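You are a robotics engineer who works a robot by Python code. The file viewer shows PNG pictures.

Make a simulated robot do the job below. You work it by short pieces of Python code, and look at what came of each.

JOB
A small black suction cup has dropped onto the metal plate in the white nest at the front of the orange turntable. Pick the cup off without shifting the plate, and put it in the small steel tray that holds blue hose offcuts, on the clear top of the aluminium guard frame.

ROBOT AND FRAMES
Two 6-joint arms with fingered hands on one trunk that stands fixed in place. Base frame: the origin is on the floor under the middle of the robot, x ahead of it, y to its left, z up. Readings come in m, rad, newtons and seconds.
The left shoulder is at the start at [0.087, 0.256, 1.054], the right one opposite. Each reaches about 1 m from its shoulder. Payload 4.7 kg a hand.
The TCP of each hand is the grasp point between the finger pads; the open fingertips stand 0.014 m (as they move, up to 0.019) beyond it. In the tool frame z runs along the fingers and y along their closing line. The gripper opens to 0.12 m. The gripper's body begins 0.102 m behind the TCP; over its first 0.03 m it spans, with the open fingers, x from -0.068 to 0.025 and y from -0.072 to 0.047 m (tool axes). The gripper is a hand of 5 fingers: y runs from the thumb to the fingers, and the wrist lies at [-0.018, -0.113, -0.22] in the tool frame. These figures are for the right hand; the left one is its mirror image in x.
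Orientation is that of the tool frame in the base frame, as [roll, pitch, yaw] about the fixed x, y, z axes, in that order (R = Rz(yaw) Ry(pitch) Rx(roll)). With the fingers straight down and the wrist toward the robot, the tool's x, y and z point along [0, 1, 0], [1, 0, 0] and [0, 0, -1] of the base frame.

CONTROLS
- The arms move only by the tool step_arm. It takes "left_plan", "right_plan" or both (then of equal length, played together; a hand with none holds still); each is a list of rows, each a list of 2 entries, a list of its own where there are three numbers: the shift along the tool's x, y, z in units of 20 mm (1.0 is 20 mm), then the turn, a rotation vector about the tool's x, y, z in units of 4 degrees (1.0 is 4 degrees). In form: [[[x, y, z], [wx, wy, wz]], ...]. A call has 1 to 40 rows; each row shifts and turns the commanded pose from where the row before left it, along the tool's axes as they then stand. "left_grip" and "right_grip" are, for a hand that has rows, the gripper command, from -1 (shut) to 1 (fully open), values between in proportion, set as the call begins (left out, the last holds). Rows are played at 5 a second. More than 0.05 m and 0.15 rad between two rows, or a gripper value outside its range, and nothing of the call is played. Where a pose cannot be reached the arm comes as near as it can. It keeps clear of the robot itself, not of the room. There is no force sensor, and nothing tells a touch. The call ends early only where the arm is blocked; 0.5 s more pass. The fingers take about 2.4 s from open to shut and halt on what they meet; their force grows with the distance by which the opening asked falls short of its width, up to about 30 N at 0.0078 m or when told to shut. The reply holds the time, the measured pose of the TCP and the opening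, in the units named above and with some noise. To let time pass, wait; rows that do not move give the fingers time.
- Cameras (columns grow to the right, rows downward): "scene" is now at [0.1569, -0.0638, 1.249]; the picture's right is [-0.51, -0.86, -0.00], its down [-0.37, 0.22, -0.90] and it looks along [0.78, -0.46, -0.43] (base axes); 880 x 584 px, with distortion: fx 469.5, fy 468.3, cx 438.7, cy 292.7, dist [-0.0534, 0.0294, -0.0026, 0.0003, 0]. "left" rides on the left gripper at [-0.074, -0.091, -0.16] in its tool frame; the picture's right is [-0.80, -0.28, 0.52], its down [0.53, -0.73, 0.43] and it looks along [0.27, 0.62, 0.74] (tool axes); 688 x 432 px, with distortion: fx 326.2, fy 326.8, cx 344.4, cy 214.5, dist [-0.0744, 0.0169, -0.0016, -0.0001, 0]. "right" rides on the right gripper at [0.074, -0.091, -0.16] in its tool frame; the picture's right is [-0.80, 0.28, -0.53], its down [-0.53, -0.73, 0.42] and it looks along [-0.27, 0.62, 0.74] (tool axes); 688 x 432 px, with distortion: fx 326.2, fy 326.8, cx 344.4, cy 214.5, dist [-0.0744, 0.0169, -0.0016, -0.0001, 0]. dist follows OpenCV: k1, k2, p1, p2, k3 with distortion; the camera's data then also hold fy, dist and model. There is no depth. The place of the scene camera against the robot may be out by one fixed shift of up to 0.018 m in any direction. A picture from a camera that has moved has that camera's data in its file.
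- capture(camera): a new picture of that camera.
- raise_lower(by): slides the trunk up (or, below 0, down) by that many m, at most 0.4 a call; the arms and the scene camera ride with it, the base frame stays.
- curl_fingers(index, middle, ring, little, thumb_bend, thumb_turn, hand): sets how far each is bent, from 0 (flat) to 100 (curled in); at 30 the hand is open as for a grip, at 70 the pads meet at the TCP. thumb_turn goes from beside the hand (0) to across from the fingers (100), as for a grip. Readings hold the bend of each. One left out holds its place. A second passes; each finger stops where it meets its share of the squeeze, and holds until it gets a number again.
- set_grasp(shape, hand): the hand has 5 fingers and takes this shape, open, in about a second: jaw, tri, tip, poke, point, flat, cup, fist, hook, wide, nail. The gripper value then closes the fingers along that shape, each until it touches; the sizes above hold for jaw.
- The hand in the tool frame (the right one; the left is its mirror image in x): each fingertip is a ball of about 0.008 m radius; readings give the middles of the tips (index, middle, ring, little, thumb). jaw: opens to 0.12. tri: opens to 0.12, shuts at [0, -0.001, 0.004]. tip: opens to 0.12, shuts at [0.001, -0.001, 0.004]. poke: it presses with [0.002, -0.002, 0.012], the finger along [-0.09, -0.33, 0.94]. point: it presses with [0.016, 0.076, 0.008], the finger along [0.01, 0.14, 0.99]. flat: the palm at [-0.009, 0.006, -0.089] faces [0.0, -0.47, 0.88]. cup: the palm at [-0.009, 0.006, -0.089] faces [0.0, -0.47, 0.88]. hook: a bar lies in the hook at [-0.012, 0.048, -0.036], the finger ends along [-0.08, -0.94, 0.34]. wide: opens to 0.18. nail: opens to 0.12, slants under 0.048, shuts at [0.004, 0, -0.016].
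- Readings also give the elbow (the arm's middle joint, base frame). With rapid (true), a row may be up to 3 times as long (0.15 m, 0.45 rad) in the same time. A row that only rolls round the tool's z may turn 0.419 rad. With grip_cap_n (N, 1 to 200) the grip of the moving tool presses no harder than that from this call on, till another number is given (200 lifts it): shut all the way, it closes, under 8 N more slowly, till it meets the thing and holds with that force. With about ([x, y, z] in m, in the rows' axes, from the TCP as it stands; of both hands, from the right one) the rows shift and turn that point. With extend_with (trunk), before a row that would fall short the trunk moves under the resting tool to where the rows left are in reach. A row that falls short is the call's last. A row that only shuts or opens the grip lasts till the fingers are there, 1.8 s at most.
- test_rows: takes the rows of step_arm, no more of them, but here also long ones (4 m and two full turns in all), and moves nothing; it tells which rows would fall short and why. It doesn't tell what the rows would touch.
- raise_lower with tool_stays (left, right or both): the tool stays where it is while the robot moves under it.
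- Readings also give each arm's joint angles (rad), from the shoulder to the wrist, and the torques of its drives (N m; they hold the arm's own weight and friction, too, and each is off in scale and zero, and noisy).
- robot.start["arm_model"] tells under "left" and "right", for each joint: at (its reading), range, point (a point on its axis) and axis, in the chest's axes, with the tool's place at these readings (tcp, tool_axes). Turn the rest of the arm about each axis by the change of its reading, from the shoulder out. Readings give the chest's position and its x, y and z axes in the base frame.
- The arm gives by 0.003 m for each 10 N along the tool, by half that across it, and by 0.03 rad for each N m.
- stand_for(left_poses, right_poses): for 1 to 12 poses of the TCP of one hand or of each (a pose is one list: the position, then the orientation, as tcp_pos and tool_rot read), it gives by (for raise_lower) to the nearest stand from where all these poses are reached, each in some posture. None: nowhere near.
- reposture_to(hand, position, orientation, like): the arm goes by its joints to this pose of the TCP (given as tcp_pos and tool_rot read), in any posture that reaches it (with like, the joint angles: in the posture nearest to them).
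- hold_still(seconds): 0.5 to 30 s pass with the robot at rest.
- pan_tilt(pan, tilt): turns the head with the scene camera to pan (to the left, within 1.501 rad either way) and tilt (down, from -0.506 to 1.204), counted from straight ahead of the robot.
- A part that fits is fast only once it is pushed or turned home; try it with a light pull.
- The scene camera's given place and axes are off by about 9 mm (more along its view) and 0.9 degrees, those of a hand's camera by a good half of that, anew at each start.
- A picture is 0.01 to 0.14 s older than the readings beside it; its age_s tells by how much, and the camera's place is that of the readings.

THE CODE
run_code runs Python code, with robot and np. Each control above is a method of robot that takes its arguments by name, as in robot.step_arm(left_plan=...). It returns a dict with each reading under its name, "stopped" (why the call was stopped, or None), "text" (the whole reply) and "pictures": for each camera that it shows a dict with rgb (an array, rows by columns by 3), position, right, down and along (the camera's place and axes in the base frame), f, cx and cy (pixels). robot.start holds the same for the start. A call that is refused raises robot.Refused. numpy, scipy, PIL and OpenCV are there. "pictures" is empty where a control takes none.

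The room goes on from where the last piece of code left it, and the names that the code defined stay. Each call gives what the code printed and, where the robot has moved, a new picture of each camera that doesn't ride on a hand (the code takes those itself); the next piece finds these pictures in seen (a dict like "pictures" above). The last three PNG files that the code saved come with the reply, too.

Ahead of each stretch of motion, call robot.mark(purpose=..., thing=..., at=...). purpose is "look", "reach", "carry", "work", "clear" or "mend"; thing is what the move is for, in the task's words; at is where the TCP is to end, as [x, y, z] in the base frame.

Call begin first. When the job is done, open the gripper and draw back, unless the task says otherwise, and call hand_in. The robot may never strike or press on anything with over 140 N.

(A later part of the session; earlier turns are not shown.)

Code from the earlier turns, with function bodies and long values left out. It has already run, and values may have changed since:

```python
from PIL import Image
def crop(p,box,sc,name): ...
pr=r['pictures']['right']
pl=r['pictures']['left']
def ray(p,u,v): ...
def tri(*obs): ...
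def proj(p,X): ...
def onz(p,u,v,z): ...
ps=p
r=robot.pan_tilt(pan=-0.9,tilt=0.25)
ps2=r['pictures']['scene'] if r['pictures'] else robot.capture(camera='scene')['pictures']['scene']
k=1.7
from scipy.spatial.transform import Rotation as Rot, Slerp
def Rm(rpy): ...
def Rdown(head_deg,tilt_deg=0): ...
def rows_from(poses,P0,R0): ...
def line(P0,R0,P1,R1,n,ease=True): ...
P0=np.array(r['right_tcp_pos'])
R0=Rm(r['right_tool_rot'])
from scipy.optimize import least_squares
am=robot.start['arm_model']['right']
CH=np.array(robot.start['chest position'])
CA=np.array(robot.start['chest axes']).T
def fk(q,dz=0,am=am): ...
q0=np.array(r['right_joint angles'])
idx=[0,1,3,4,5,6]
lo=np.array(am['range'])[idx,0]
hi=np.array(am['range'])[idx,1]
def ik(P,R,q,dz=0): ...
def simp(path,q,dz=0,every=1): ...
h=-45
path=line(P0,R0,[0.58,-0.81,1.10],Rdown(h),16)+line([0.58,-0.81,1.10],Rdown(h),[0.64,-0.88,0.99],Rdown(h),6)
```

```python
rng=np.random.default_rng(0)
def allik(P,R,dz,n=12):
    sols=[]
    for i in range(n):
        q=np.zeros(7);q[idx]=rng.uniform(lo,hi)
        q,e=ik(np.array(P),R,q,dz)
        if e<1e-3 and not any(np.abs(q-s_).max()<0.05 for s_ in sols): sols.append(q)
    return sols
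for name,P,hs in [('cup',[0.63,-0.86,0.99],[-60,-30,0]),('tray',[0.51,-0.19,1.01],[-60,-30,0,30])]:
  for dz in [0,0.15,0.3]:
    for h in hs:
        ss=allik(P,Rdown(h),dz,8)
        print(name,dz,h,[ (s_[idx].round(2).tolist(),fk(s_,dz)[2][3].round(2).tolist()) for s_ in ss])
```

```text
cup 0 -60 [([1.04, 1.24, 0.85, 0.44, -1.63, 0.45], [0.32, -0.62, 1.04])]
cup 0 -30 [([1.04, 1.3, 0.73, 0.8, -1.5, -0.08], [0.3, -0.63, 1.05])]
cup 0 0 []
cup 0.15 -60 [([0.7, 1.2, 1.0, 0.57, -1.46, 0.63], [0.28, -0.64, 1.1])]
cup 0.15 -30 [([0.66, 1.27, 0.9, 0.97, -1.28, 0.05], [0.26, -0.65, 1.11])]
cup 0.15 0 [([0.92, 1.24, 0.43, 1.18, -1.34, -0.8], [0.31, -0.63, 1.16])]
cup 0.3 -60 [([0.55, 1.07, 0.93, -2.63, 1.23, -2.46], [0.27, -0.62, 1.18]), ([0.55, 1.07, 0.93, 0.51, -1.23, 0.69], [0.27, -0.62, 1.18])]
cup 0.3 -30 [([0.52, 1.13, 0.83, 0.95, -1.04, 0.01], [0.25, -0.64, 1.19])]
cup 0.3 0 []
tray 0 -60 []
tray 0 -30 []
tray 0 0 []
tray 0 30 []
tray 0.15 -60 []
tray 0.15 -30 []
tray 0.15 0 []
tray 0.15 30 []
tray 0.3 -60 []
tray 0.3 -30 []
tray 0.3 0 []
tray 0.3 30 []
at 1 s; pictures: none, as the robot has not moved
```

```python
import time
def Rt(h,tilt,side=0):
    # tilt>0: fingers point forward (along heading)
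    return Rot.from_euler('z',h,degrees=True).as_matrix()@Rot.from_euler('y',-tilt,degrees=True).as_matrix()@Rot.from_euler('x',side,degrees=True).as_matrix()@np.array([[0,1,0],[1,0,0],[0,0,-1.]])
print(Rt(0,20)[:,2])
t0=time.time()
qs=[q0,np.array([0.3,0.8,0,2.0,0.5,-1.8,0.3]),np.array([0.8,1.6,0,2.0,1.5,-1.6,0.3])]
for dz in [0,0.2,0.4]:
  for tilt in [0,15,30]:
    for h in [-60,-30,0,30,60,90]:
        out=[]
        for qi in qs:
            q,e=ik(np.array([0.51,-0.19,1.01]),Rt(h,tilt),qi,dz)
            if e<1e-3 and not any(np.abs(q-s_).max()<0.05 for s_ in out): out.append(q)
        if out: print(dz,tilt,h,[ (s_[idx].round(2).tolist(),fk(s_,dz)[2][3].round(2).tolist()) for s_ in out])
print(time.time()-t0)
```

```text
[ 0.34202014  0.         -0.93969262]
0 15 60 [([0.98, 0.82, 2.23, 1.58, -1.69, 0.29], [0.41, -0.52, 0.92])]
0 15 90 [([1.0, 0.73, 1.97, 1.89, -1.77, -0.21], [0.43, -0.49, 0.91])]
0 30 60 [([0.78, 0.98, 2.31, 1.58, -1.25, 0.21], [0.34, -0.58, 0.9])]
0 30 90 [([0.85, 0.82, 1.98, 2.02, -1.47, -0.36], [0.39, -0.53, 0.88])]
0.2 15 60 [([0.5, 0.59, 2.32, 1.26, -1.64, -0.05], [0.31, -0.48, 0.93])]
0.2 15 90 [([0.6, 0.56, 2.04, 1.62, -1.77, -0.52], [0.34, -0.46, 0.95])]
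0.2 30 60 [([0.32, 0.68, 2.32, 1.34, -1.23, -0.19], [0.23, -0.53, 0.92])]
0.2 30 90 [([0.48, 0.62, 1.98, 1.8, -1.52, -0.69], [0.3, -0.5, 0.93])]
0.4 0 0 [([0.14, -0.2, 2.29, -0.2, -1.77, -0.1], [0.16, -0.18, 1.01])]
0.4 0 30 [([0.19, 0.05, 2.24, 0.34, -1.81, -0.27], [0.18, -0.29, 1.01])]
0.4 0 60 [([0.27, 0.21, 2.1, 0.76, -1.83, -0.57], [0.22, -0.35, 1.03])]
0.4 0 90 [([0.37, 0.24, 1.92, 1.01, -1.99, -0.96], [0.26, -0.36, 1.05])]
0.4 15 0 [([-0.06, -0.29, 2.35, -0.16, -1.37, -0.22], [0.08, -0.14, 1.01])]
0.4 15 30 [([0.03, 0.1, 2.29, 0.47, -1.46, -0.31], [0.11, -0.31, 1.0])]
0.4 15 60 [([0.15, 0.32, 2.1, 1.01, -1.5, -0.62], [0.17, -0.4, 1.02])]
0.4 15 90 [([0.31, 0.35, 1.84, 1.31, -1.75, -1.02], [0.24, -0.4, 1.05])]
0.4 30 0 [([-0.25, -0.35, 2.33, 0.01, -0.93, -0.38], [0.01, -0.12, 1.02])]
0.4 30 30 [([-0.12, 0.13, 2.26, 0.64, -1.06, -0.44], [0.05, -0.32, 1.0])]
0.4 30 60 [([0.04, 0.38, 2.03, 1.27, -1.19, -0.81], [0.12, -0.43, 1.03])]
0.4 30 90 [([0.26, 0.41, 1.72, 1.58, -1.59, -1.17], [0.22, -0.43, 1.05])]
21.13024401664734
at 1 s; pictures: none, as the robot has not moved
```

```python
print('col screws',tri((ps,164,124),(pl,311.5,36)),tri((ps,199,124),(pl,342,27.5)))
print('guard far-left',tri((ps,82,244),(pl,330,203)))
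for d in [0.7,0.8,0.9,1.0]:
    o,v=ray(ps2,175,50);o2,v2=ray(ps2,0,35);o3,v3=ray(ps2,172,138)
    print(d,(o+v*d).round(2),(o2+v2*d).round(2),(o3+v3*d).round(2))
crop(ps,(350,0,560,110),6,'a.png');crop(ps2,(130,80,340,220),6,'b.png')
for dz in [0.35,0.4]:
  for h in [-60,-45,-30,-15]:
    for P in [[0.62,-0.84,0.99],[0.66,-0.90,0.98]]:
        q,e=ik(np.array(P),Rt(h,0),[0.5,1.1,0,0.9,0.7,-1.1,0.3],dz);print(dz,h,P,q[idx].round(2),round(e,4),fk(q,dz)[2][3].round(2))
  for h in [-30,-15,0,15,30]:
    for P in [[0.51,-0.19,1.01],[0.51,-0.19,1.08]]:
        q,e=ik(np.array(P),Rt(h,0),[0.19,0.05,0,2.24,0.34,-1.81,-0.27],dz);print(dz,h,P,q[idx].round(2),round(e,4),fk(q,dz)[2][3].round(2))
```

```text
col screws (array([ 1.3972, -0.0851,  1.1435]), [0.0031, 0.0031]) (array([ 1.3276, -0.1505,  1.1452]), [0.0031, 0.0031])
guard far-left (array([1.0693, 0.0766, 0.9925]), [0.0029, 0.0029])
0.7 [ 0.76 -0.38  1.42] [ 0.8  -0.23  1.41] [ 0.77 -0.37  1.32]
0.8 [ 0.85 -0.42  1.44] [ 0.9  -0.25  1.43] [ 0.87 -0.41  1.32]
0.9 [ 0.94 -0.46  1.46] [ 1.   -0.26  1.45] [ 0.96 -0.45  1.33]
1.0 [ 1.02 -0.5   1.48] [ 1.09 -0.28  1.47] [ 1.05 -0.49  1.33]
0.35 -60 [0.62, -0.84, 0.99] [ 0.46  1.02  1.    0.48 -1.19  0.76] 0.0 [ 0.25 -0.62  1.19]
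0.35 -60 [0.66, -0.9, 0.98] [ 0.89  0.96  0.17  0.42 -0.79  0.39] 0.0055 [ 0.37 -0.57  1.28]
0.35 -45 [0.62, -0.84, 0.99] [ 0.42  1.06  0.99  0.68 -1.07  0.46] 0.0 [ 0.23 -0.63  1.2 ]
0.35 -45 [0.66, -0.9, 0.98] [ 0.86  1.    0.17  0.7  -0.75 -0.03] 0.0077 [ 0.36 -0.58  1.28]
0.35 -30 [0.62, -0.84, 0.99] [ 0.42  1.09  0.91  0.92 -0.98  0.09] 0.0 [ 0.23 -0.63  1.21]
0.35 -30 [0.66, -0.9, 0.98] [ 0.83  1.02  0.17  0.97 -0.77 -0.44] 0.0168 [ 0.34 -0.59  1.28]
0.35 -15 [0.62, -0.84, 0.99] [ 0.47  1.1   0.77  1.17 -0.98 -0.36] 0.0 [ 0.24 -0.63  1.22]
0.35 -15 [0.66, -0.9, 0.98] [ 0.81  1.05  0.17  1.18 -0.84 -0.79] 0.0316 [ 0.34 -0.6   1.28]
0.35 -30 [0.51, -0.19, 1.01] [ 0.25 -0.4   2.31 -0.74 -1.83  0.12] 0.0038 [ 0.19 -0.09  0.99]
0.35 -30 [0.51, -0.19, 1.08] [ 0.42 -0.4   2.38 -0.85 -2.01  0.02] 0.0042 [ 0.24 -0.09  1.02]
0.35 -15 [0.51, -0.19, 1.01] [ 0.24 -0.31  2.35 -0.5  -1.88 -0.02] 0.0 [ 0.19 -0.13  0.98]
0.35 -15 [0.51, -0.19, 1.08] [ 0.38 -0.36  2.43 -0.64 -2.01 -0.12] 0.0172 [ 0.23 -0.11  1.01]
0.35 0 [0.51, -0.19, 1.01] [ 0.25 -0.17  2.37 -0.21 -1.95 -0.08] 0.0 [ 0.2  -0.19  0.97]
0.35 0 [0.51, -0.19, 1.08] [ 0.34 -0.26  2.45 -0.37 -2.01 -0.19] 0.0329 [ 0.23 -0.15  0.99]
0.35 15 [0.51, -0.19, 1.01] [ 0.27 -0.03  2.36  0.1  -1.97 -0.11] 0.0 [ 0.21 -0.25  0.97]
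0.35 15 [0.51, -0.19, 1.08] [ 0.35  0.13  2.42  0.31 -2.01  0.08] 0.0365 [ 0.25 -0.31  0.98]
0.35 30 [0.51, -0.19, 1.01] [ 0.29  0.1   2.32  0.39 -1.95 -0.17] 0.0 [ 0.22 -0.3   0.97]
0.35 30 [0.51, -0.19, 1.08] [ 0.41  0.25  2.38  0.61 -2.01  0.06] 0.0205 [ 0.28 -0.36  1.  ]
0.4 -60 [0.62, -0.84, 0.99] [ 0.45  0.96  0.91  0.44 -1.09  0.75] 0.0 [ 0.26 -0.6   1.22]
0.4 -60 [0.66, -0.9, 0.98] [ 0.83  0.92  0.17  0.42 -0.7   0.43] 0.017 [ 0.36 -0.57  1.3 ]
0.4 -45 [0.62, -0.84, 0.99] [ 0.42  1.    0.89  0.65 -0.97  0.43] 0.0 [ 0.24 -0.61  1.23]
0.4 -45 [0.66, -0.9, 0.98] [ 0.8   0.95  0.17  0.72 -0.66 -0.01] 0.0191 [ 0.35 -0.58  1.3 ]
0.4 -30 [0.62, -0.84, 0.99] [ 0.43  1.02  0.81  0.91 -0.9   0.02] 0.0 [ 0.24 -0.62  1.24]
0.4 -30 [0.66, -0.9, 0.98] [ 0.77  0.98  0.17  1.01 -0.69 -0.45] 0.0281 [ 0.34 -0.59  1.3 ]
0.4 -15 [0.62, -0.84, 0.99] [ 0.49  1.03  0.64  1.18 -0.9  -0.47] 0.0 [ 0.26 -0.62  1.25]
0.4 -15 [0.66, -0.9, 0.98] [ 0.75  1.    0.17  1.23 -0.77 -0.82] 0.0426 [ 0.33 -0.59  1.3 ]
0.4 -30 [0.51, -0.19, 1.01] [ 0.14 -0.4   2.23 -0.68 -1.68  0.18] 0.0054 [ 0.15 -0.1   1.03]
0.4 -30 [0.51, -0.19, 1.08] [ 0.29 -0.4   2.33 -0.77 -1.88  0.09] 0.0023 [ 0.2  -0.09  1.05]
0.4 -15 [0.51, -0.19, 1.01] [ 0.13 -0.33  2.28 -0.46 -1.7   0.  ] 0.0 [ 0.15 -0.13  1.02]
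0.4 -15 [0.51, -0.19, 1.08] [ 0.29 -0.3   2.38 -0.52 -1.95 -0.03] 0.0 [ 0.21 -0.13  1.04]
0.4 0 [0.51, -0.19, 1.01] [ 0.14 -0.2   2.29 -0.2  -1.77 -0.1 ] 0.0 [ 0.16 -0.18  1.01]
0.4 0 [0.51, -0.19, 1.08] [ 0.29 -0.16  2.4  -0.22 -2.01 -0.08] 0.0028 [ 0.22 -0.19  1.02]
0.4 15 [0.51, -0.19, 1.01] [ 0.16 -0.06  2.28  0.08 -1.8  -0.18] 0.0 [ 0.17 -0.24  1.  ]
0.4 15 [0.51, -0.19, 1.08] [ 0.3  -0.01  2.38  0.12 -2.01 -0.08] 0.0063 [ 0.23 -0.26  1.02]
0.4 30 [0.51, -0.19, 1.01] [ 0.19  0.05  2.24  0.34 -1.81 -0.27] 0.0 [ 0.18 -0.29  1.01]
0.4 30 [0.51, -0.19, 1.08] [ 0.33  0.12  2.34  0.42 -2.01 -0.12] 0.0 [ 0.24 -0.31  1.03]
at 1 s; pictures: a.png, b.png
```

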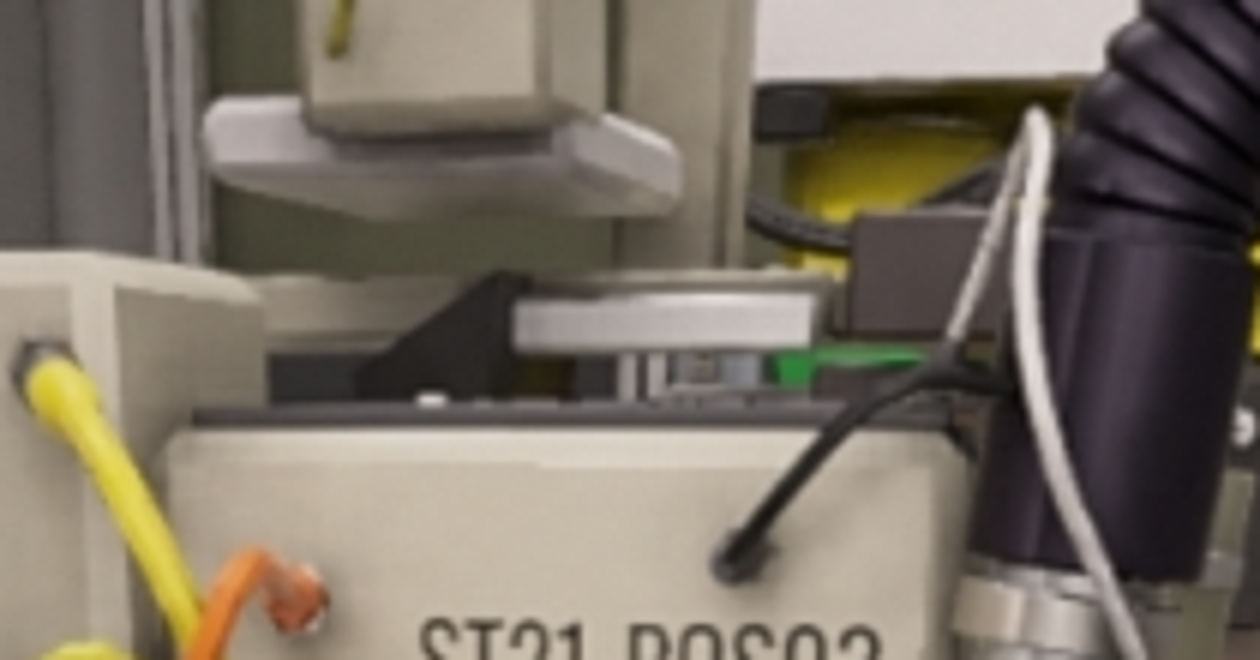

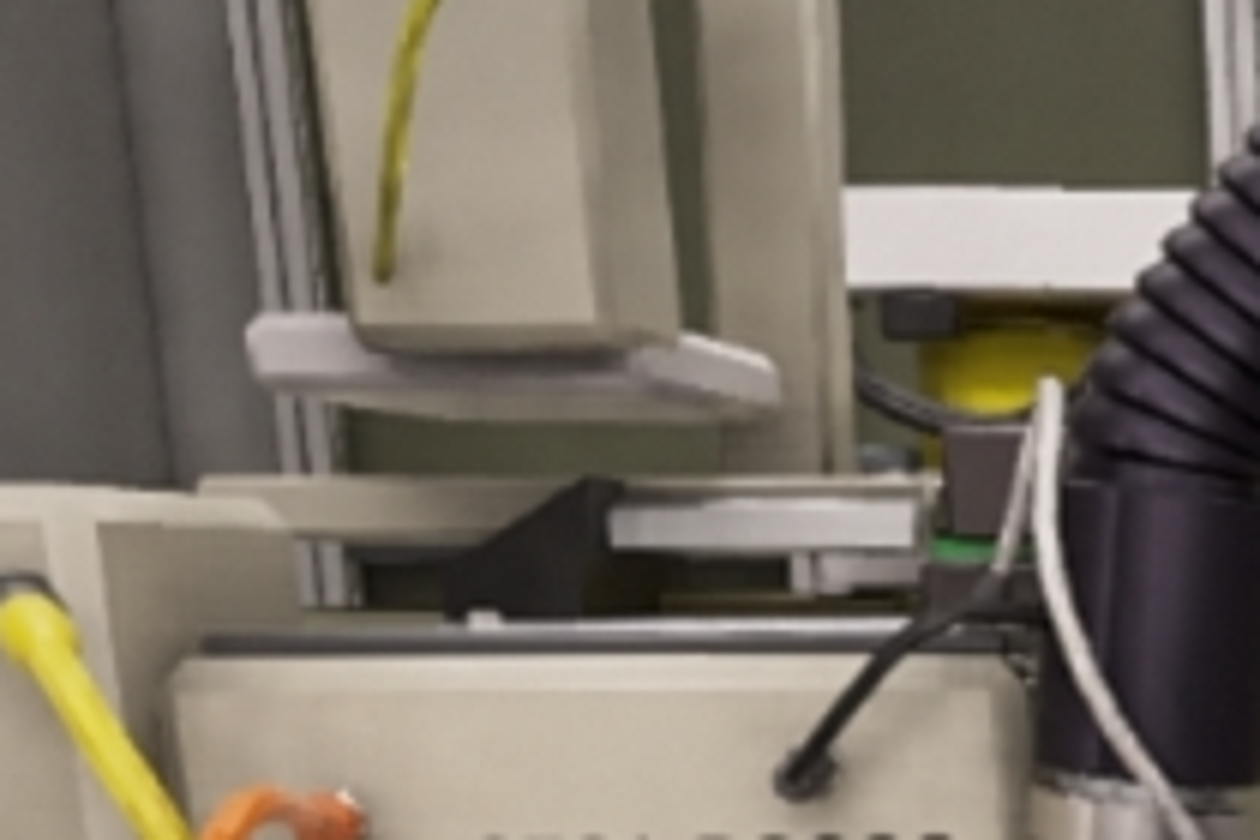

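```python
OFF=np.array([0.0047,-0.0047,-0.0013])  # measured minus model
for zp in [0.955,0.965,0.975]:
    C=onz(ps2,479.5,321.3,zp);G=C+[0,0,0.024]-OFF;print(C)
    for dz in [0.25,0.35,0.4]:
        print(' dz',dz,[(t_,)+(lambda qe:(round(qe[0][3],2),round(qe[1],3)))(ik(G,Rt(-52,t_),[0.5,1.1,0,0.9,0.7,-1.1,0.3],dz)) for t_ in [0,5,10,15]])
for dz in [0.25,0.4]:
    print('dz',dz)
    Ps=P0+[0,0,dz]
    path=line(Ps,R0,[0.57,-0.79,1.09],Rt(-50,8),20)
    simp(path,q0,dz,2)
```

```text
[ 0.6713 -0.9241  0.955 ]
 dz 0.25 [(0, np.float64(0.17), np.float64(0.007)), (5, np.float64(0.48), np.float64(0.0)), (10, np.float64(0.68), np.float64(0.0)), (15, np.float64(0.81), np.float64(0.0))]
 dz 0.35 [(0, np.float64(0.17), np.float64(0.021)), (5, np.float64(0.17), np.float64(0.008)), (10, np.float64(0.39), np.float64(0.0)), (15, np.float64(0.59), np.float64(0.0))]
 dz 0.4 [(0, np.float64(0.17), np.float64(0.033)), (5, np.float64(0.17), np.float64(0.021)), (10, np.float64(0.17), np.float64(0.009)), (15, np.float64(0.25), np.float64(0.0))]
[ 0.6543 -0.8982  0.965 ]
 dz 0.25 [(0, np.float64(0.66), np.float64(0.0)), (5, np.float64(0.83), np.float64(0.0)), (10, np.float64(0.95), np.float64(0.0)), (15, np.float64(1.04), np.float64(0.0))]
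 dz 0.35 [(0, np.float64(0.44), np.float64(0.0)), (5, np.float64(0.66), np.float64(0.0)), (10, np.float64(0.79), np.float64(0.0)), (15, np.float64(0.89), np.float64(0.0))]
 dz 0.4 [(0, np.float64(0.17), np.float64(0.005)), (5, np.float64(0.48), np.float64(0.0)), (10, np.float64(0.65), np.float64(0.0)), (15, np.float64(0.76), np.float64(0.0))]
[ 0.6373 -0.8723  0.975 ]
 dz 0.25 [(0, np.float64(0.93), np.float64(0.0)), (5, np.float64(1.05), np.float64(0.0)), (10, np.float64(1.14), np.float64(0.0)), (15, np.float64(1.22), np.float64(0.0))]
 dz 0.35 [(0, np.float64(0.81), np.float64(0.0)), (5, np.float64(0.93), np.float64(0.0)), (10, np.float64(1.03), np.float64(0.0)), (15, np.float64(1.1), np.float64(0.0))]
 dz 0.4 [(0, np.float64(0.7), np.float64(0.0)), (5, np.float64(0.83), np.float64(0.0)), (10, np.float64(0.93), np.float64(0.0)), (15, np.float64(1.0), np.float64(0.0))]
dz 0.25
1 [ 0.295 -0.437  1.451] [ 1.24  1.92  2.09  2.12 -1.92  0.87] 0.0051 elbow [ 0.08  -0.659  1.446]
3 [ 0.317 -0.465  1.423] [ 1.13  1.92  2.1   2.02 -1.9   0.87] 0.0256 elbow [ 0.084 -0.659  1.445]
5 [ 0.344 -0.501  1.386] [ 0.97  1.92  2.1   1.88 -1.84  0.87] 0.0473 elbow [ 0.088 -0.66   1.443]
7 [ 0.376 -0.542  1.344] [ 0.77  1.92  2.08  1.73 -1.75  0.88] 0.0645 elbow [ 0.093 -0.661  1.438]
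9 [ 0.411 -0.586  1.299] [ 0.53  1.92  2.03  1.57 -1.61  0.91] 0.072 elbow [ 0.098 -0.663  1.433]
11 [ 0.446 -0.631  1.253] [ 0.3   1.92  1.95  1.43 -1.43  0.95] 0.0669 elbow [ 0.1   -0.665  1.426]
13 [ 0.481 -0.675  1.207] [ 0.09  1.92  1.87  1.32 -1.24  1.03] 0.0495 elbow [ 0.102 -0.667  1.42 ]
15 [ 0.512 -0.716  1.166] [-0.08  1.92  1.8   1.22 -1.05  1.13] 0.0229 elbow [ 0.102 -0.668  1.415]
17 [ 0.54  -0.752  1.129] [ 0.    1.73  1.74  1.05 -1.14  1.11] 0.0 elbow [ 0.102 -0.689  1.336]
19 [ 0.562 -0.78   1.101] [ 0.17  1.51  1.64  0.87 -1.29  1.  ] 0.0 elbow [ 0.131 -0.691  1.25 ]
20 [ 0.57 -0.79  1.09] [ 0.21  1.45  1.59  0.82 -1.32  0.98] 0.0 elbow [ 0.143 -0.687  1.229]
dz 0.4
1 [ 0.295 -0.437  1.597] [ 1.24  1.92  2.1   2.12 -1.91  0.88] 0.0075 elbow [ 0.081 -0.659  1.596]
3 [ 0.317 -0.465  1.557] [ 1.11  1.92  2.14  2.01 -1.88  0.89] 0.0337 elbow [ 0.084 -0.659  1.595]
5 [ 0.344 -0.501  1.506] [ 0.91  1.92  2.18  1.86 -1.8   0.93] 0.0604 elbow [ 0.09  -0.66   1.591]
7 [ 0.376 -0.542  1.447] [ 0.64  1.92  2.19  1.66 -1.66  0.98] 0.0795 elbow [ 0.096 -0.662  1.585]
9 [ 0.411 -0.586  1.383] [ 0.33  1.92  2.15  1.45 -1.47  1.05] 0.0837 elbow [ 0.1   -0.665  1.577]
11 [ 0.446 -0.631  1.318] [ 0.03  1.92  2.07  1.25 -1.23  1.15] 0.0693 elbow [ 0.102 -0.668  1.568]
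13 [ 0.481 -0.675  1.255] [-0.23  1.92  1.98  1.07 -0.97  1.29] 0.0372 elbow [ 0.101 -0.67   1.56 ]
15 [ 0.512 -0.716  1.196] [-0.22  1.72  1.89  0.91 -0.98  1.27] 0.0 elbow [ 0.083 -0.69   1.48 ]
17 [ 0.54  -0.752  1.145] [ 0.    1.39  1.74  0.74 -1.18  1.07] 0.0 elbow [ 0.102 -0.687  1.345]
19 [ 0.562 -0.78   1.105] [ 0.1   1.24  1.59  0.61 -1.2   0.99] 0.0 elbow [ 0.128 -0.67   1.286]
20 [ 0.57 -0.79  1.09] [ 0.13  1.19  1.53  0.57 -1.19  0.96] 0.0 elbow [ 0.139 -0.662  1.269]
at 1 s; pictures: none, as the robot has not moved
```

```python
def pose(P,R): return [*map(float,P),*map(float,Rot.from_matrix(R).as_euler('xyz'))]
hose=np.array([[0.706,-0.548,1.22],[0.70,-0.552,1.29],[0.663,-0.61,1.38],[0.62,-0.65,1.43],[0.575,-0.69,1.5],[0.55,-0.71,1.6]])
H=np.array([0.615,-0.848,1.075]);RH=Rt(-48,0)
qh,e=ik(H-OFF,RH,[1.1,1.3,0,0.9,0.7,-1.7,0.3]);print(qh.round(2),e)
for t in np.linspace(0,1,11):
    P,R,pts=fk(q0+(qh-q0)*t)
    body=[pts[5],pts[6],P+R@[0.074,-0.091,-0.16],P+R@[0,0.07,0],P+R@[0,0.04,-0.1]]
    print(round(t,1),P.round(3),'z',R[:,2].round(2),'wrist',pts[5].round(2),'elbow',pts[3].round(2),'hose',round(min(np.linalg.norm(hose-b,axis=1).min() for b in body),3))
for P in [H,[0.654,-0.898,0.99],[0.64,-0.875,0.995],[0.67,-0.92,0.98]]:
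    print(P,robot.stand_for(right_poses=[pose(P,RH)])['text'], ik(np.array(P)-OFF,RH,qh)[0].round(2))
for h,t in [(0,0),(30,0),(30,10),(30,15),(0,15),(45,10)]:
    print(h,t,robot.stand_for(right_poses=[pose([0.51,-0.19,1.01],Rt(h,t)),pose([0.51,-0.19,1.07],Rt(h,t))])['text'])
```

```text
[ 1.2   1.3   0.    0.83  0.51 -1.71  0.2 ] 9.88537207171618e-10
0.0 [ 0.282 -0.422  1.213] z [ 0.  0. -1.] wrist [ 0.17 -0.44  1.43] elbow [ 0.01 -0.64  1.22] hose 0.375
0.1 [ 0.331 -0.459  1.249] z [ 0.14  0.03 -0.99] wrist [ 0.19 -0.48  1.45] elbow [ 0.04 -0.65  1.21] hose 0.315
0.2 [ 0.376 -0.503  1.279] z [ 0.25  0.05 -0.97] wrist [ 0.21 -0.52  1.46] elbow [ 0.07 -0.66  1.2 ] hose 0.255
0.3 [ 0.419 -0.552  1.298] z [ 0.33  0.06 -0.94] wrist [ 0.24 -0.56  1.47] elbow [ 0.1  -0.66  1.19] hose 0.194
0.4 [ 0.459 -0.606  1.305] z [ 0.38  0.06 -0.92] wrist [ 0.27 -0.6   1.47] elbow [ 0.14 -0.66  1.17] hose 0.143
0.5 [ 0.496 -0.66   1.297] z [ 0.4   0.05 -0.92] wrist [ 0.31 -0.65  1.46] elbow [ 0.17 -0.66  1.16] hose 0.129
0.6 [ 0.53  -0.712  1.275] z [ 0.39  0.04 -0.92] wrist [ 0.34 -0.68  1.44] elbow [ 0.2  -0.66  1.14] hose 0.137
0.7 [ 0.559 -0.758  1.239] z [ 0.34  0.02 -0.94] wrist [ 0.39 -0.71  1.41] elbow [ 0.23 -0.66  1.13] hose 0.156
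0.8 [ 0.583 -0.797  1.192] z [ 0.26  0.01 -0.97] wrist [ 0.43 -0.74  1.38] elbow [ 0.26 -0.65  1.12] hose 0.138
0.9 [ 0.6   -0.825  1.137] z [ 0.14  0.   -0.99] wrist [ 0.48 -0.76  1.34] elbow [ 0.29 -0.64  1.1 ] hose 0.159
1.0 [ 0.61  -0.843  1.076] z [-0.  0. -1.] wrist [ 0.52 -0.77  1.3 ] elbow [ 0.32 -0.62  1.09] hose 0.194
[ 0.615 -0.848  1.075] by: 0.2 [ 1.2   1.3   0.    0.83  0.51 -1.71  0.2 ]
[0.654, -0.898, 0.99] by: None [ 1.29  1.22  0.    0.41  0.4  -1.37  0.06]
[0.64, -0.875, 0.995] by: 0.1 [ 1.09  1.26  0.    0.73  0.55 -1.53  0.2 ]
[0.67, -0.92, 0.98] by: None [ 1.42  1.2   0.    0.17  0.32 -1.2  -0.  ]
0 0 by: None
30 0 by: 0.4
30 10 by: 0.3
30 15 by: 0.4
0 15 by: None
45 10 by: 0.0
at 1 s; pictures: scene
```

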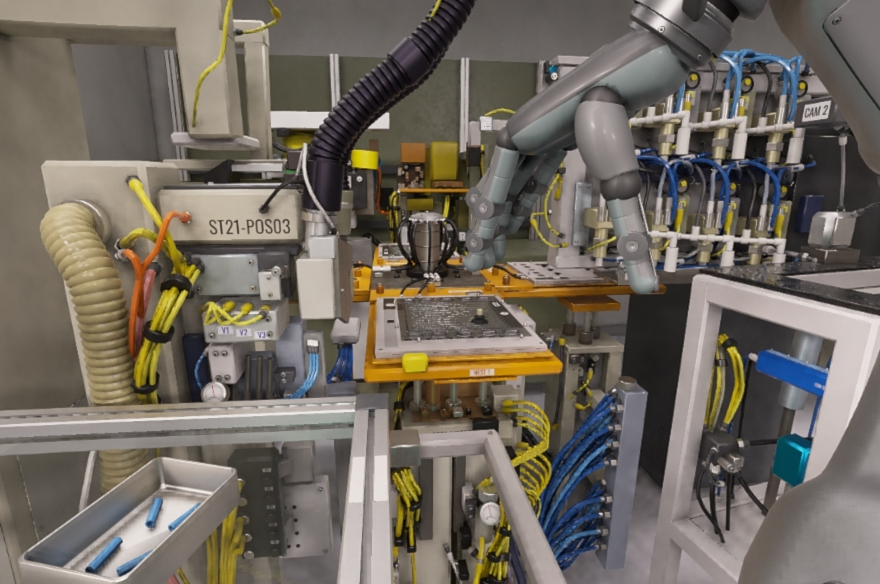

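```python
H=np.array([0.605,-0.835,1.075]);RH=Rt(-48,4)
qh,e=ik(H-OFF,RH,qh)
sl=Slerp([0,1],Rot.from_matrix([R0,RH]))
WT=fk(q0)[1].T@(fk(q0)[2][5]-fk(q0)[0])
def mk(dip,n=20,pw=1.0):
    out=[]
    for i in range(1,n+1):
        t=i/n;t=0.5*t+0.5*t*t*(3-2*t)
        q=q0+(qh-q0)*t;q[0]-=dip*4*t*(1-t)
        q[1]=q0[1]+(qh[1]-q0[1])*t**pw
        w=fk(q)[2][5];R=sl(t).as_matrix()
        out.append((w-R@WT+OFF,R))
    out[-1]=(H,RH)
    return out
for dip in [0.2,0.3,0.4]:
    path=mk(dip)
    ext=line(H,RH,[0.654,-0.898,0.99],RH,6)
    print(dip,robot.test_rows(right_plan=rows_from(path+ext,P0,R0))['text'])
path=mk(0.3)
q=q0
for P,R in path:
    q,e=ik(P-OFF,R,q);print(P.round(3),q[idx].round(2),round(e,4))
```

```text
0.2 right hand would fall short: row 24, 25, 26 (row 24: joint 2, 4 at its end (1 is at the shoulder); short by 0.021 m and 0.0 rad; another posture of the arm reaches the last pose; with extend_with the robot looks for a place from which the rows are in reach)
right fingertips at the last pose, as now bent (base frame): [[0.705, -0.941, 0.993], [0.69, -0.954, 0.992], [0.675, -0.968, 0.997], [0.66, -0.978, 1.019], [0.608, -0.844, 0.984]]
0.3 right hand would fall short: row 24, 25, 26 (row 24: joint 2, 4 at its end (1 is at the shoulder); short by 0.021 m and 0.0 rad; another posture of the arm reaches the last pose; with extend_with the robot looks for a place from which the rows are in reach)
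right fingertips at the last pose, as now bent (base frame): [[0.705, -0.941, 0.993], [0.69, -0.954, 0.992], [0.675, -0.968, 0.997], [0.66, -0.977, 1.019], [0.608, -0.844, 0.984]]
0.4 right hand would fall short: row 24, 25, 26 (row 24: joint 2, 4 at its end (1 is at the shoulder); short by 0.021 m and 0.0 rad; another posture of the arm reaches the last pose; with extend_with the robot looks for a place from which the rows are in reach)
right fingertips at the last pose, as now bent (base frame): [[0.705, -0.941, 0.993], [0.69, -0.954, 0.992], [0.675, -0.968, 0.997], [0.66, -0.978, 1.019], [0.608, -0.844, 0.984]]
[ 0.304 -0.44   1.212] [ 1.09  2.09  2.05  2.16 -1.74  0.74] 0.0
[ 0.325 -0.457  1.212] [ 1.05  2.06  2.01  2.1  -1.74  0.72] 0.0
[ 0.349 -0.477  1.21 ] [ 1.    2.03  1.97  2.03 -1.75  0.7 ] 0.0
[ 0.374 -0.501  1.207] [ 0.96  2.    1.92  1.95 -1.75  0.67] 0.0
[ 0.4   -0.527  1.2  ] [ 0.91  1.96  1.87  1.86 -1.75  0.65] 0.0
[ 0.424 -0.556  1.192] [ 0.87  1.92  1.81  1.77 -1.75  0.62] 0.0
[ 0.448 -0.586  1.181] [ 0.84  1.87  1.76  1.68 -1.75  0.59] 0.0
[ 0.469 -0.617  1.169] [ 0.81  1.83  1.69  1.59 -1.75  0.56] 0.0
[ 0.488 -0.648  1.156] [ 0.79  1.78  1.63  1.5  -1.75  0.53] 0.0
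[ 0.505 -0.679  1.142] [ 0.78  1.74  1.57  1.42 -1.74  0.5 ] 0.0
[ 0.52  -0.707  1.128] [ 0.78  1.69  1.5   1.33 -1.74  0.47] 0.0
[ 0.533 -0.734  1.115] [ 0.79  1.64  1.44  1.24 -1.73  0.44] 0.0
[ 0.545 -0.758  1.104] [ 0.8   1.6   1.38  1.15 -1.73  0.42] 0.0
[ 0.555 -0.778  1.094] [ 0.83  1.55  1.32  1.06 -1.73  0.4 ] 0.0
[ 0.566 -0.795  1.086] [ 0.86  1.51  1.26  0.98 -1.72  0.38] 0.0
[ 0.575 -0.809  1.08 ] [ 0.89  1.47  1.21  0.9  -1.72  0.37] 0.0
[ 0.584 -0.819  1.076] [ 0.93  1.44  1.16  0.82 -1.72  0.36] 0.0
[ 0.592 -0.827  1.074] [ 0.97  1.41  1.12  0.76 -1.72  0.35] 0.0
[ 0.599 -0.832  1.074] [ 1.    1.38  1.08  0.7  -1.72  0.35] 0.0
[ 0.605 -0.835  1.075] [ 1.03  1.36  1.05  0.65 -1.72  0.34] 0.0
at 1 s; pictures: scene
```

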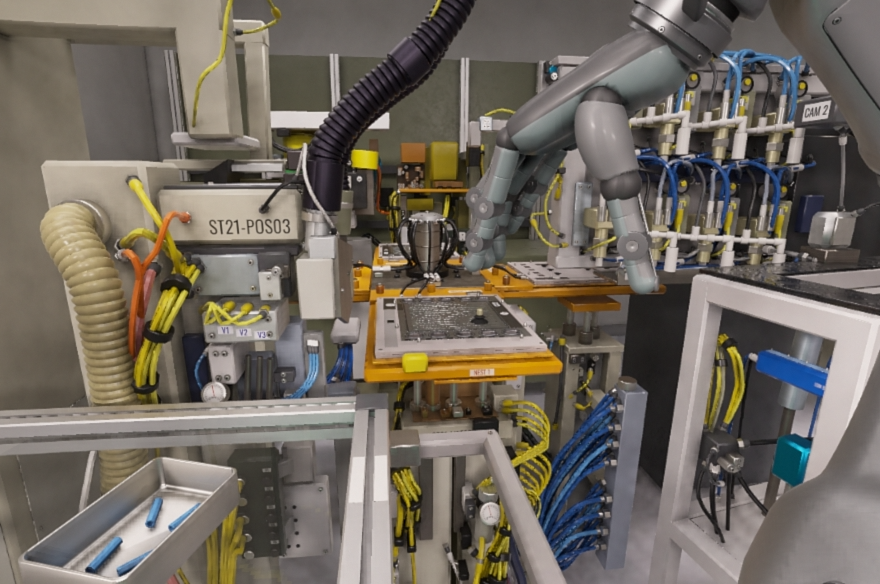

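```python
def handcam(P,R):
    return dict(position=P+R@[0.074,-0.091,-0.16],right=R@[-0.8043,0.2806,-0.5237],down=R@[-0.532,-0.7328,0.4243],along=R@[-0.2648,0.6198,0.7387],f=326.2,fy=326.8,cx=344.4,cy=214.5,dist=pr['dist'])
for H,h,t in [([0.55,-0.785,1.085],-50,4),([0.565,-0.80,1.07],-52,4),([0.53,-0.75,1.10],-52,4)]:
    H=np.array(H);RH=Rt(h,t)
    qh,e=ik(H-OFF,RH,[0.8,1.5,0,1.3,1.0,-1.7,0.4]);print(H,qh.round(2),e)
    print(' cup px',[proj(handcam(H,RH),c).round() for c in ([0.637,-0.872,0.985],[0.654,-0.898,0.975])],robot.stand_for(right_poses=[pose(H,RH)])['text'])
    for t in np.linspace(0.2,1,5):
        P,R,pts=fk(q0+(qh-q0)*t)
        body=[pts[5],pts[6],P+R@[0.074,-0.091,-0.16],P+R@[0,0.07,0],P+R@[0,0.04,-0.1]]
        print('  ',round(t,1),P.round(3),'z',R[:,2].round(2),'wrist',pts[5].round(2),'elbow',pts[3].round(2),'hose',round(min(np.linalg.norm(hose-b,axis=1).min() for b in body),3))
```

```text
[ 0.55  -0.785  1.085] [ 0.81  1.53  0.    1.39  0.91 -1.81  0.63] 1.0998101692622714e-13
 cup px [array([314., 211.]), array([321., 198.])] by: 0.1
   0.2 [ 0.358 -0.481  1.234] z [ 0.11  0.02 -0.99] wrist [ 0.22 -0.49  1.44] elbow [ 0.06 -0.65  1.21] hose 0.284
   0.4 [ 0.428 -0.55   1.234] z [ 0.17  0.02 -0.99] wrist [ 0.28 -0.54  1.43] elbow [ 0.1  -0.66  1.18] hose 0.212
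   0.6 [ 0.485 -0.627  1.21 ] z [ 0.18  0.01 -0.98] wrist [ 0.34 -0.59  1.41] elbow [ 0.14 -0.67  1.15] hose 0.165
   0.8 [ 0.526 -0.707  1.159] z [ 0.14 -0.02 -0.99] wrist [ 0.4  -0.65  1.36] elbow [ 0.18 -0.67  1.12] hose 0.195
   1.0 [ 0.545 -0.78   1.086] z [ 0.04 -0.05 -1.  ] wrist [ 0.45 -0.69  1.3 ] elbow [ 0.21 -0.67  1.08] hose 0.194
[ 0.565 -0.8    1.07 ] [ 0.83  1.48  0.    1.33  0.82 -1.8   0.61] 6.749038101631354e-13
 cup px [array([313., 218.]), array([320., 203.])] by: 0.1
   0.2 [ 0.363 -0.484  1.237] z [ 0.12  0.02 -0.99] wrist [ 0.22 -0.49  1.44] elbow [ 0.06 -0.65  1.21] hose 0.278
   0.4 [ 0.437 -0.558  1.239] z [ 0.19  0.03 -0.98] wrist [ 0.28 -0.55  1.43] elbow [ 0.11 -0.66  1.18] hose 0.201
   0.6 [ 0.499 -0.64   1.211] z [ 0.21  0.01 -0.98] wrist [ 0.35 -0.6   1.4 ] elbow [ 0.15 -0.67  1.15] hose 0.157
   0.8 [ 0.542 -0.722  1.154] z [ 0.16 -0.02 -0.99] wrist [ 0.41 -0.66  1.35] elbow [ 0.19 -0.67  1.11] hose 0.183
   1.0 [ 0.56  -0.795  1.071] z [ 0.04 -0.05 -1.  ] wrist [ 0.47 -0.71  1.28] elbow [ 0.23 -0.67  1.06] hose 0.193
[ 0.53 -0.75  1.1 ] [ 0.79  1.58  0.    1.52  0.97 -1.89  0.76] 5.700528252900388e-13
 cup px [array([319., 194.]), array([325., 183.])] by: 0.0
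   0.2 [ 0.351 -0.477  1.226] z [ 0.08  0.01 -1.  ] wrist [ 0.22 -0.48  1.44] elbow [ 0.05 -0.65  1.21] hose 0.293
   0.4 [ 0.413 -0.54   1.223] z [ 0.13  0.01 -0.99] wrist [ 0.27 -0.52  1.43] elbow [ 0.1  -0.66  1.19] hose 0.227
   0.6 [ 0.466 -0.608  1.202] z [ 0.14 -0.01 -0.99] wrist [ 0.33 -0.57  1.4 ] elbow [ 0.13 -0.67  1.16] hose 0.184
   0.8 [ 0.504 -0.678  1.16 ] z [ 0.11 -0.03 -0.99] wrist [ 0.38 -0.61  1.37] elbow [ 0.17 -0.67  1.13] hose 0.199
   1.0 [ 0.525 -0.745  1.101] z [ 0.04 -0.05 -1.  ] wrist [ 0.43 -0.66  1.31] elbow [ 0.2  -0.67  1.09] hose 0.19
at 1 s; pictures: scene
```

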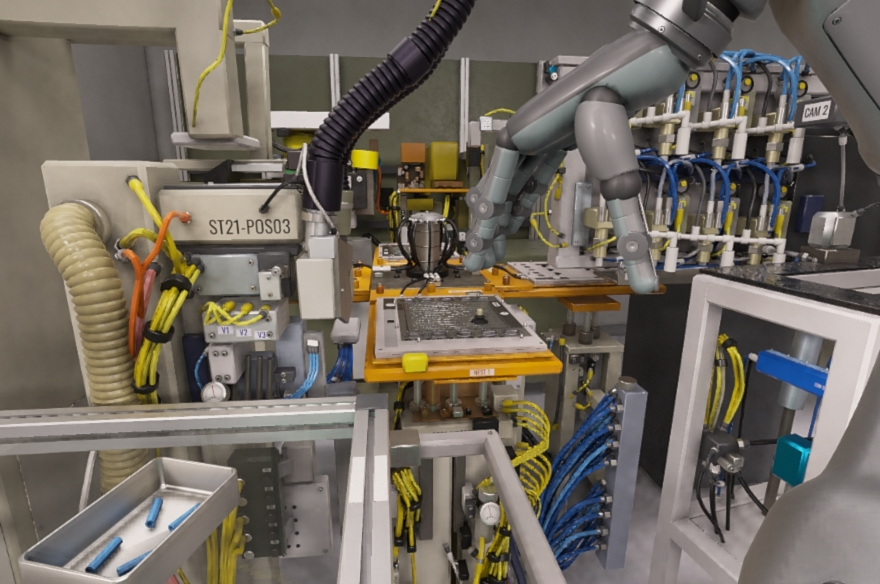

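```python
H=np.array([0.545,-0.775,1.09]);RH=Rt(-48,5)
qh,e=ik(H-OFF,RH,[0.8,1.5,0,1.3,1.0,-1.7,0.4]);print(qh.round(2))
robot.mark(purpose='reach',thing='suction cup',at=H.tolist())
r=robot.reposture_to(hand='right',position=H.tolist(),orientation=pose(H,RH)[3:],like=qh.tolist())
def show(r):
    for k in r:
        if k.startswith('right') or k in('stopped','clock','chest position'): print(k,r[k])
show(r)
h1=robot.capture(camera='right')['pictures']['right']
crop(h1,(0,0,688,432),2,'a.png')
```

```text
[ 0.77  1.58  0.    1.44  0.98 -1.77  0.66]
stopped None
clock 5.1
right_tcp_pos [0.5441, -0.7757, 1.0897]
right_tool_rot [3.052, -0.002, 0.731]
right_width 0.1197
right_shape jaw
right_bend [30.0, 30.0, 30.0, 30.0, 30.0, 97.0]
right_fingertips [[0.0058, 0.0686, 0.0042], [-0.0126, 0.0681, 0.0051], [-0.0326, 0.0688, 0.0003], [-0.052, 0.0668, -0.0217], [0.0004, -0.0697, 0.0027]]
right_joint angles [0.773, 1.58, 0.0, 1.429, 0.979, -1.768, 0.654]
right_joint torques [15.92, 21.68, -0.69, 1.41, -0.95, 0.85, 0.08]
right_elbow [0.1934, -0.6758, 1.0841]
chest position [0.0042, -0.0036, 1.0201]
at 5 s; pictures: scene, a.png
```

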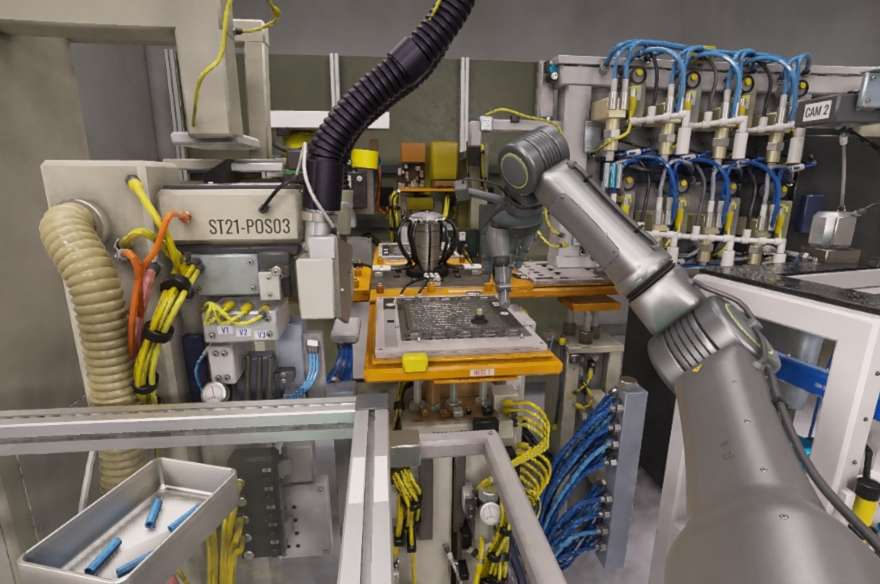

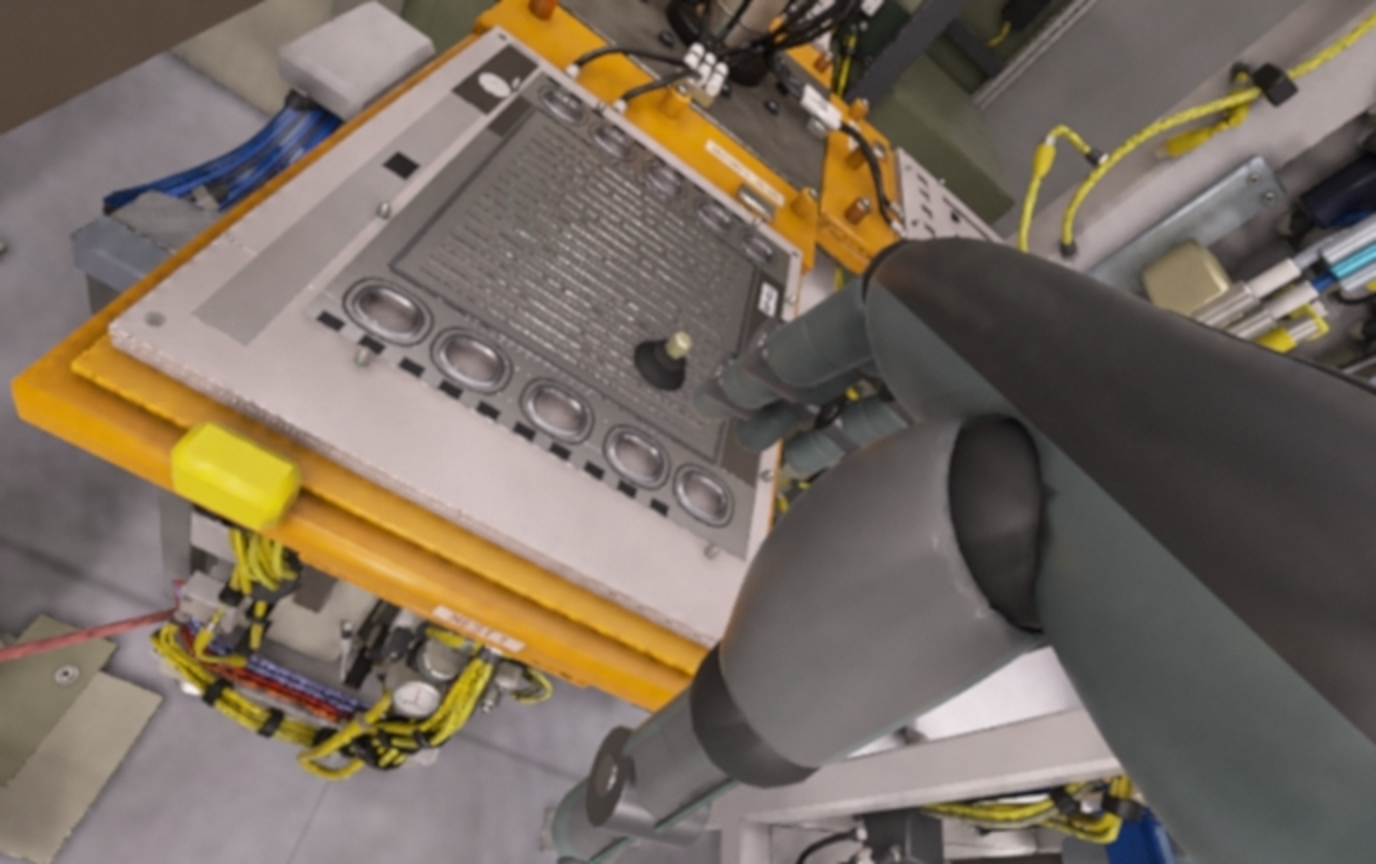

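```python
ps3=seen['scene'];r1=r
crop(h1,(305,155,365,205),16,'a.png');crop(ps3,(455,295,505,335),20,'b.png')
print('stem top',tri((ps3,479.2,309.2),(h1,341,169.5)))
print('base',tri((ps3,479,321.3),(h1,329.5,182)))
for n,a,b in [('hole L',(380,349),(77,159)),('black sq',(390.2,320.8),(200,82)),('pin FL',(418.5,338),(182,176)),('pin FR',(521.3,334),(356,273)),('white oval',(389.7,304.5),(247,42.5)),('label',(495.6,304),(384,149))]:
    print(n,tri((ps3,*a),(h1,*b)))
```

```text
stem top (array([ 0.6954, -0.9538,  0.9706]), [0.0024, 0.0024])
base (array([ 0.6943, -0.9521,  0.9425]), [0.0026, 0.0026])
hole L (array([ 0.7391, -0.6783,  0.9513]), [0.0063, 0.0063])
black sq (array([ 0.8507, -0.821 ,  0.9489]), [0.0062, 0.0062])
pin FL (array([ 0.7117, -0.7587,  0.9553]), [0.0051, 0.0051])
pin FR (array([ 0.5638, -0.9124,  0.951 ]), [0.0023, 0.0023])
white oval (array([ 0.9546, -0.9267,  0.9453]), [0.0059, 0.0059])
label (array([ 0.7539, -1.1236,  0.9349]), [0.0007, 0.0007])
at 5 s; pictures: a.png, b.png
```

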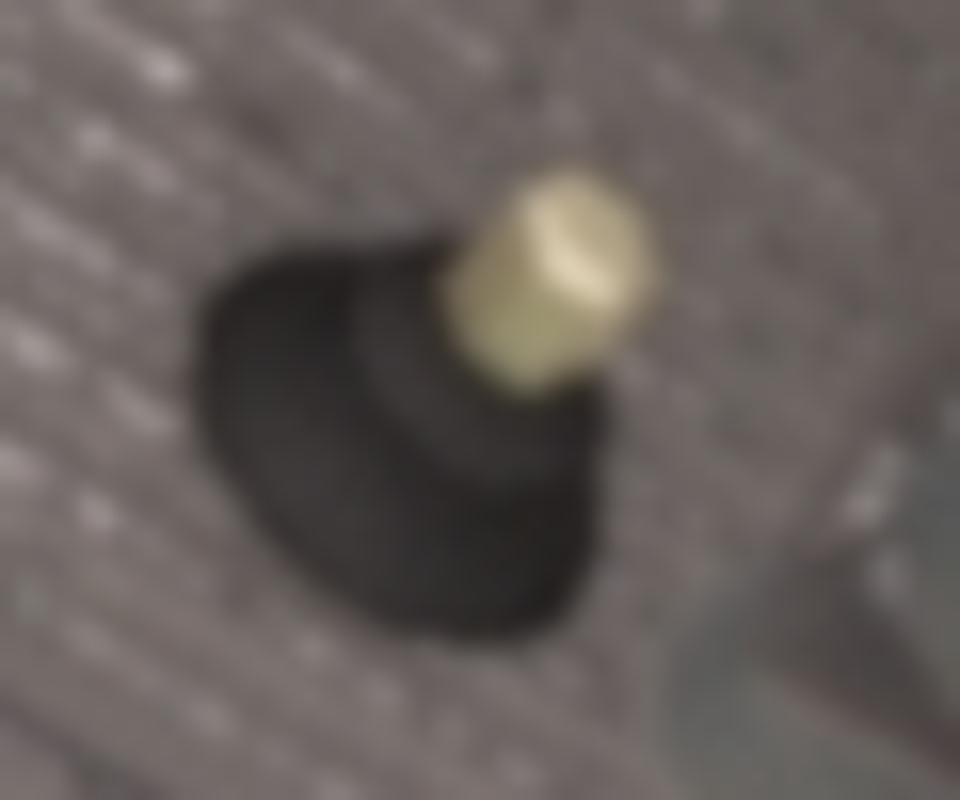

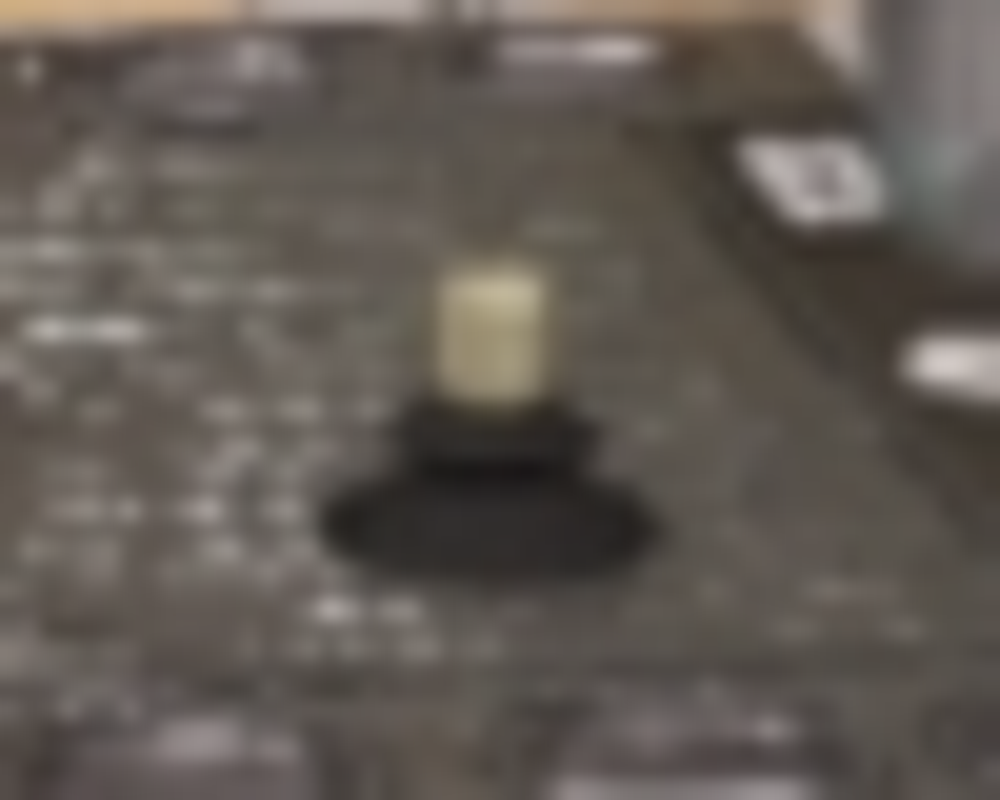

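```python
def tips(r):
    P=np.array(r['right_tcp_pos']);R=Rm(r['right_tool_rot']);return [P+R@np.array(t) for t in r['right_fingertips']]
from PIL import ImageDraw
def over(p,box,sc,name,pts,rad=0.008):
    im=Image.fromarray(p['rgb'].astype('uint8')).crop(box);im=im.resize((int(im.width*sc),int(im.height*sc)),Image.BICUBIC);d=ImageDraw.Draw(im)
    for X in pts:
        u,v=proj(p,X);z=(np.array(X)-p['position'])@p['along'];rr=p['f']*rad/z*sc
        x=(u+0.5-box[0])*sc;y=(v+0.5-box[1])*sc
        d.ellipse([x-rr,y-rr,x+rr,y+rr],outline=(255,0,0));d.point([x,y],fill=(255,0,0))
    im.save(name)
over(ps3,(470,250,540,320),14,'a.png',tips(r1))
over(ps2,(440,200,680,310),6,'b.png',tips(robot.start))
over(h1,(250,160,450,432),4,'c.png',tips(r1))
```

```text
at 5 s; pictures: a.png, b.png, c.png
```

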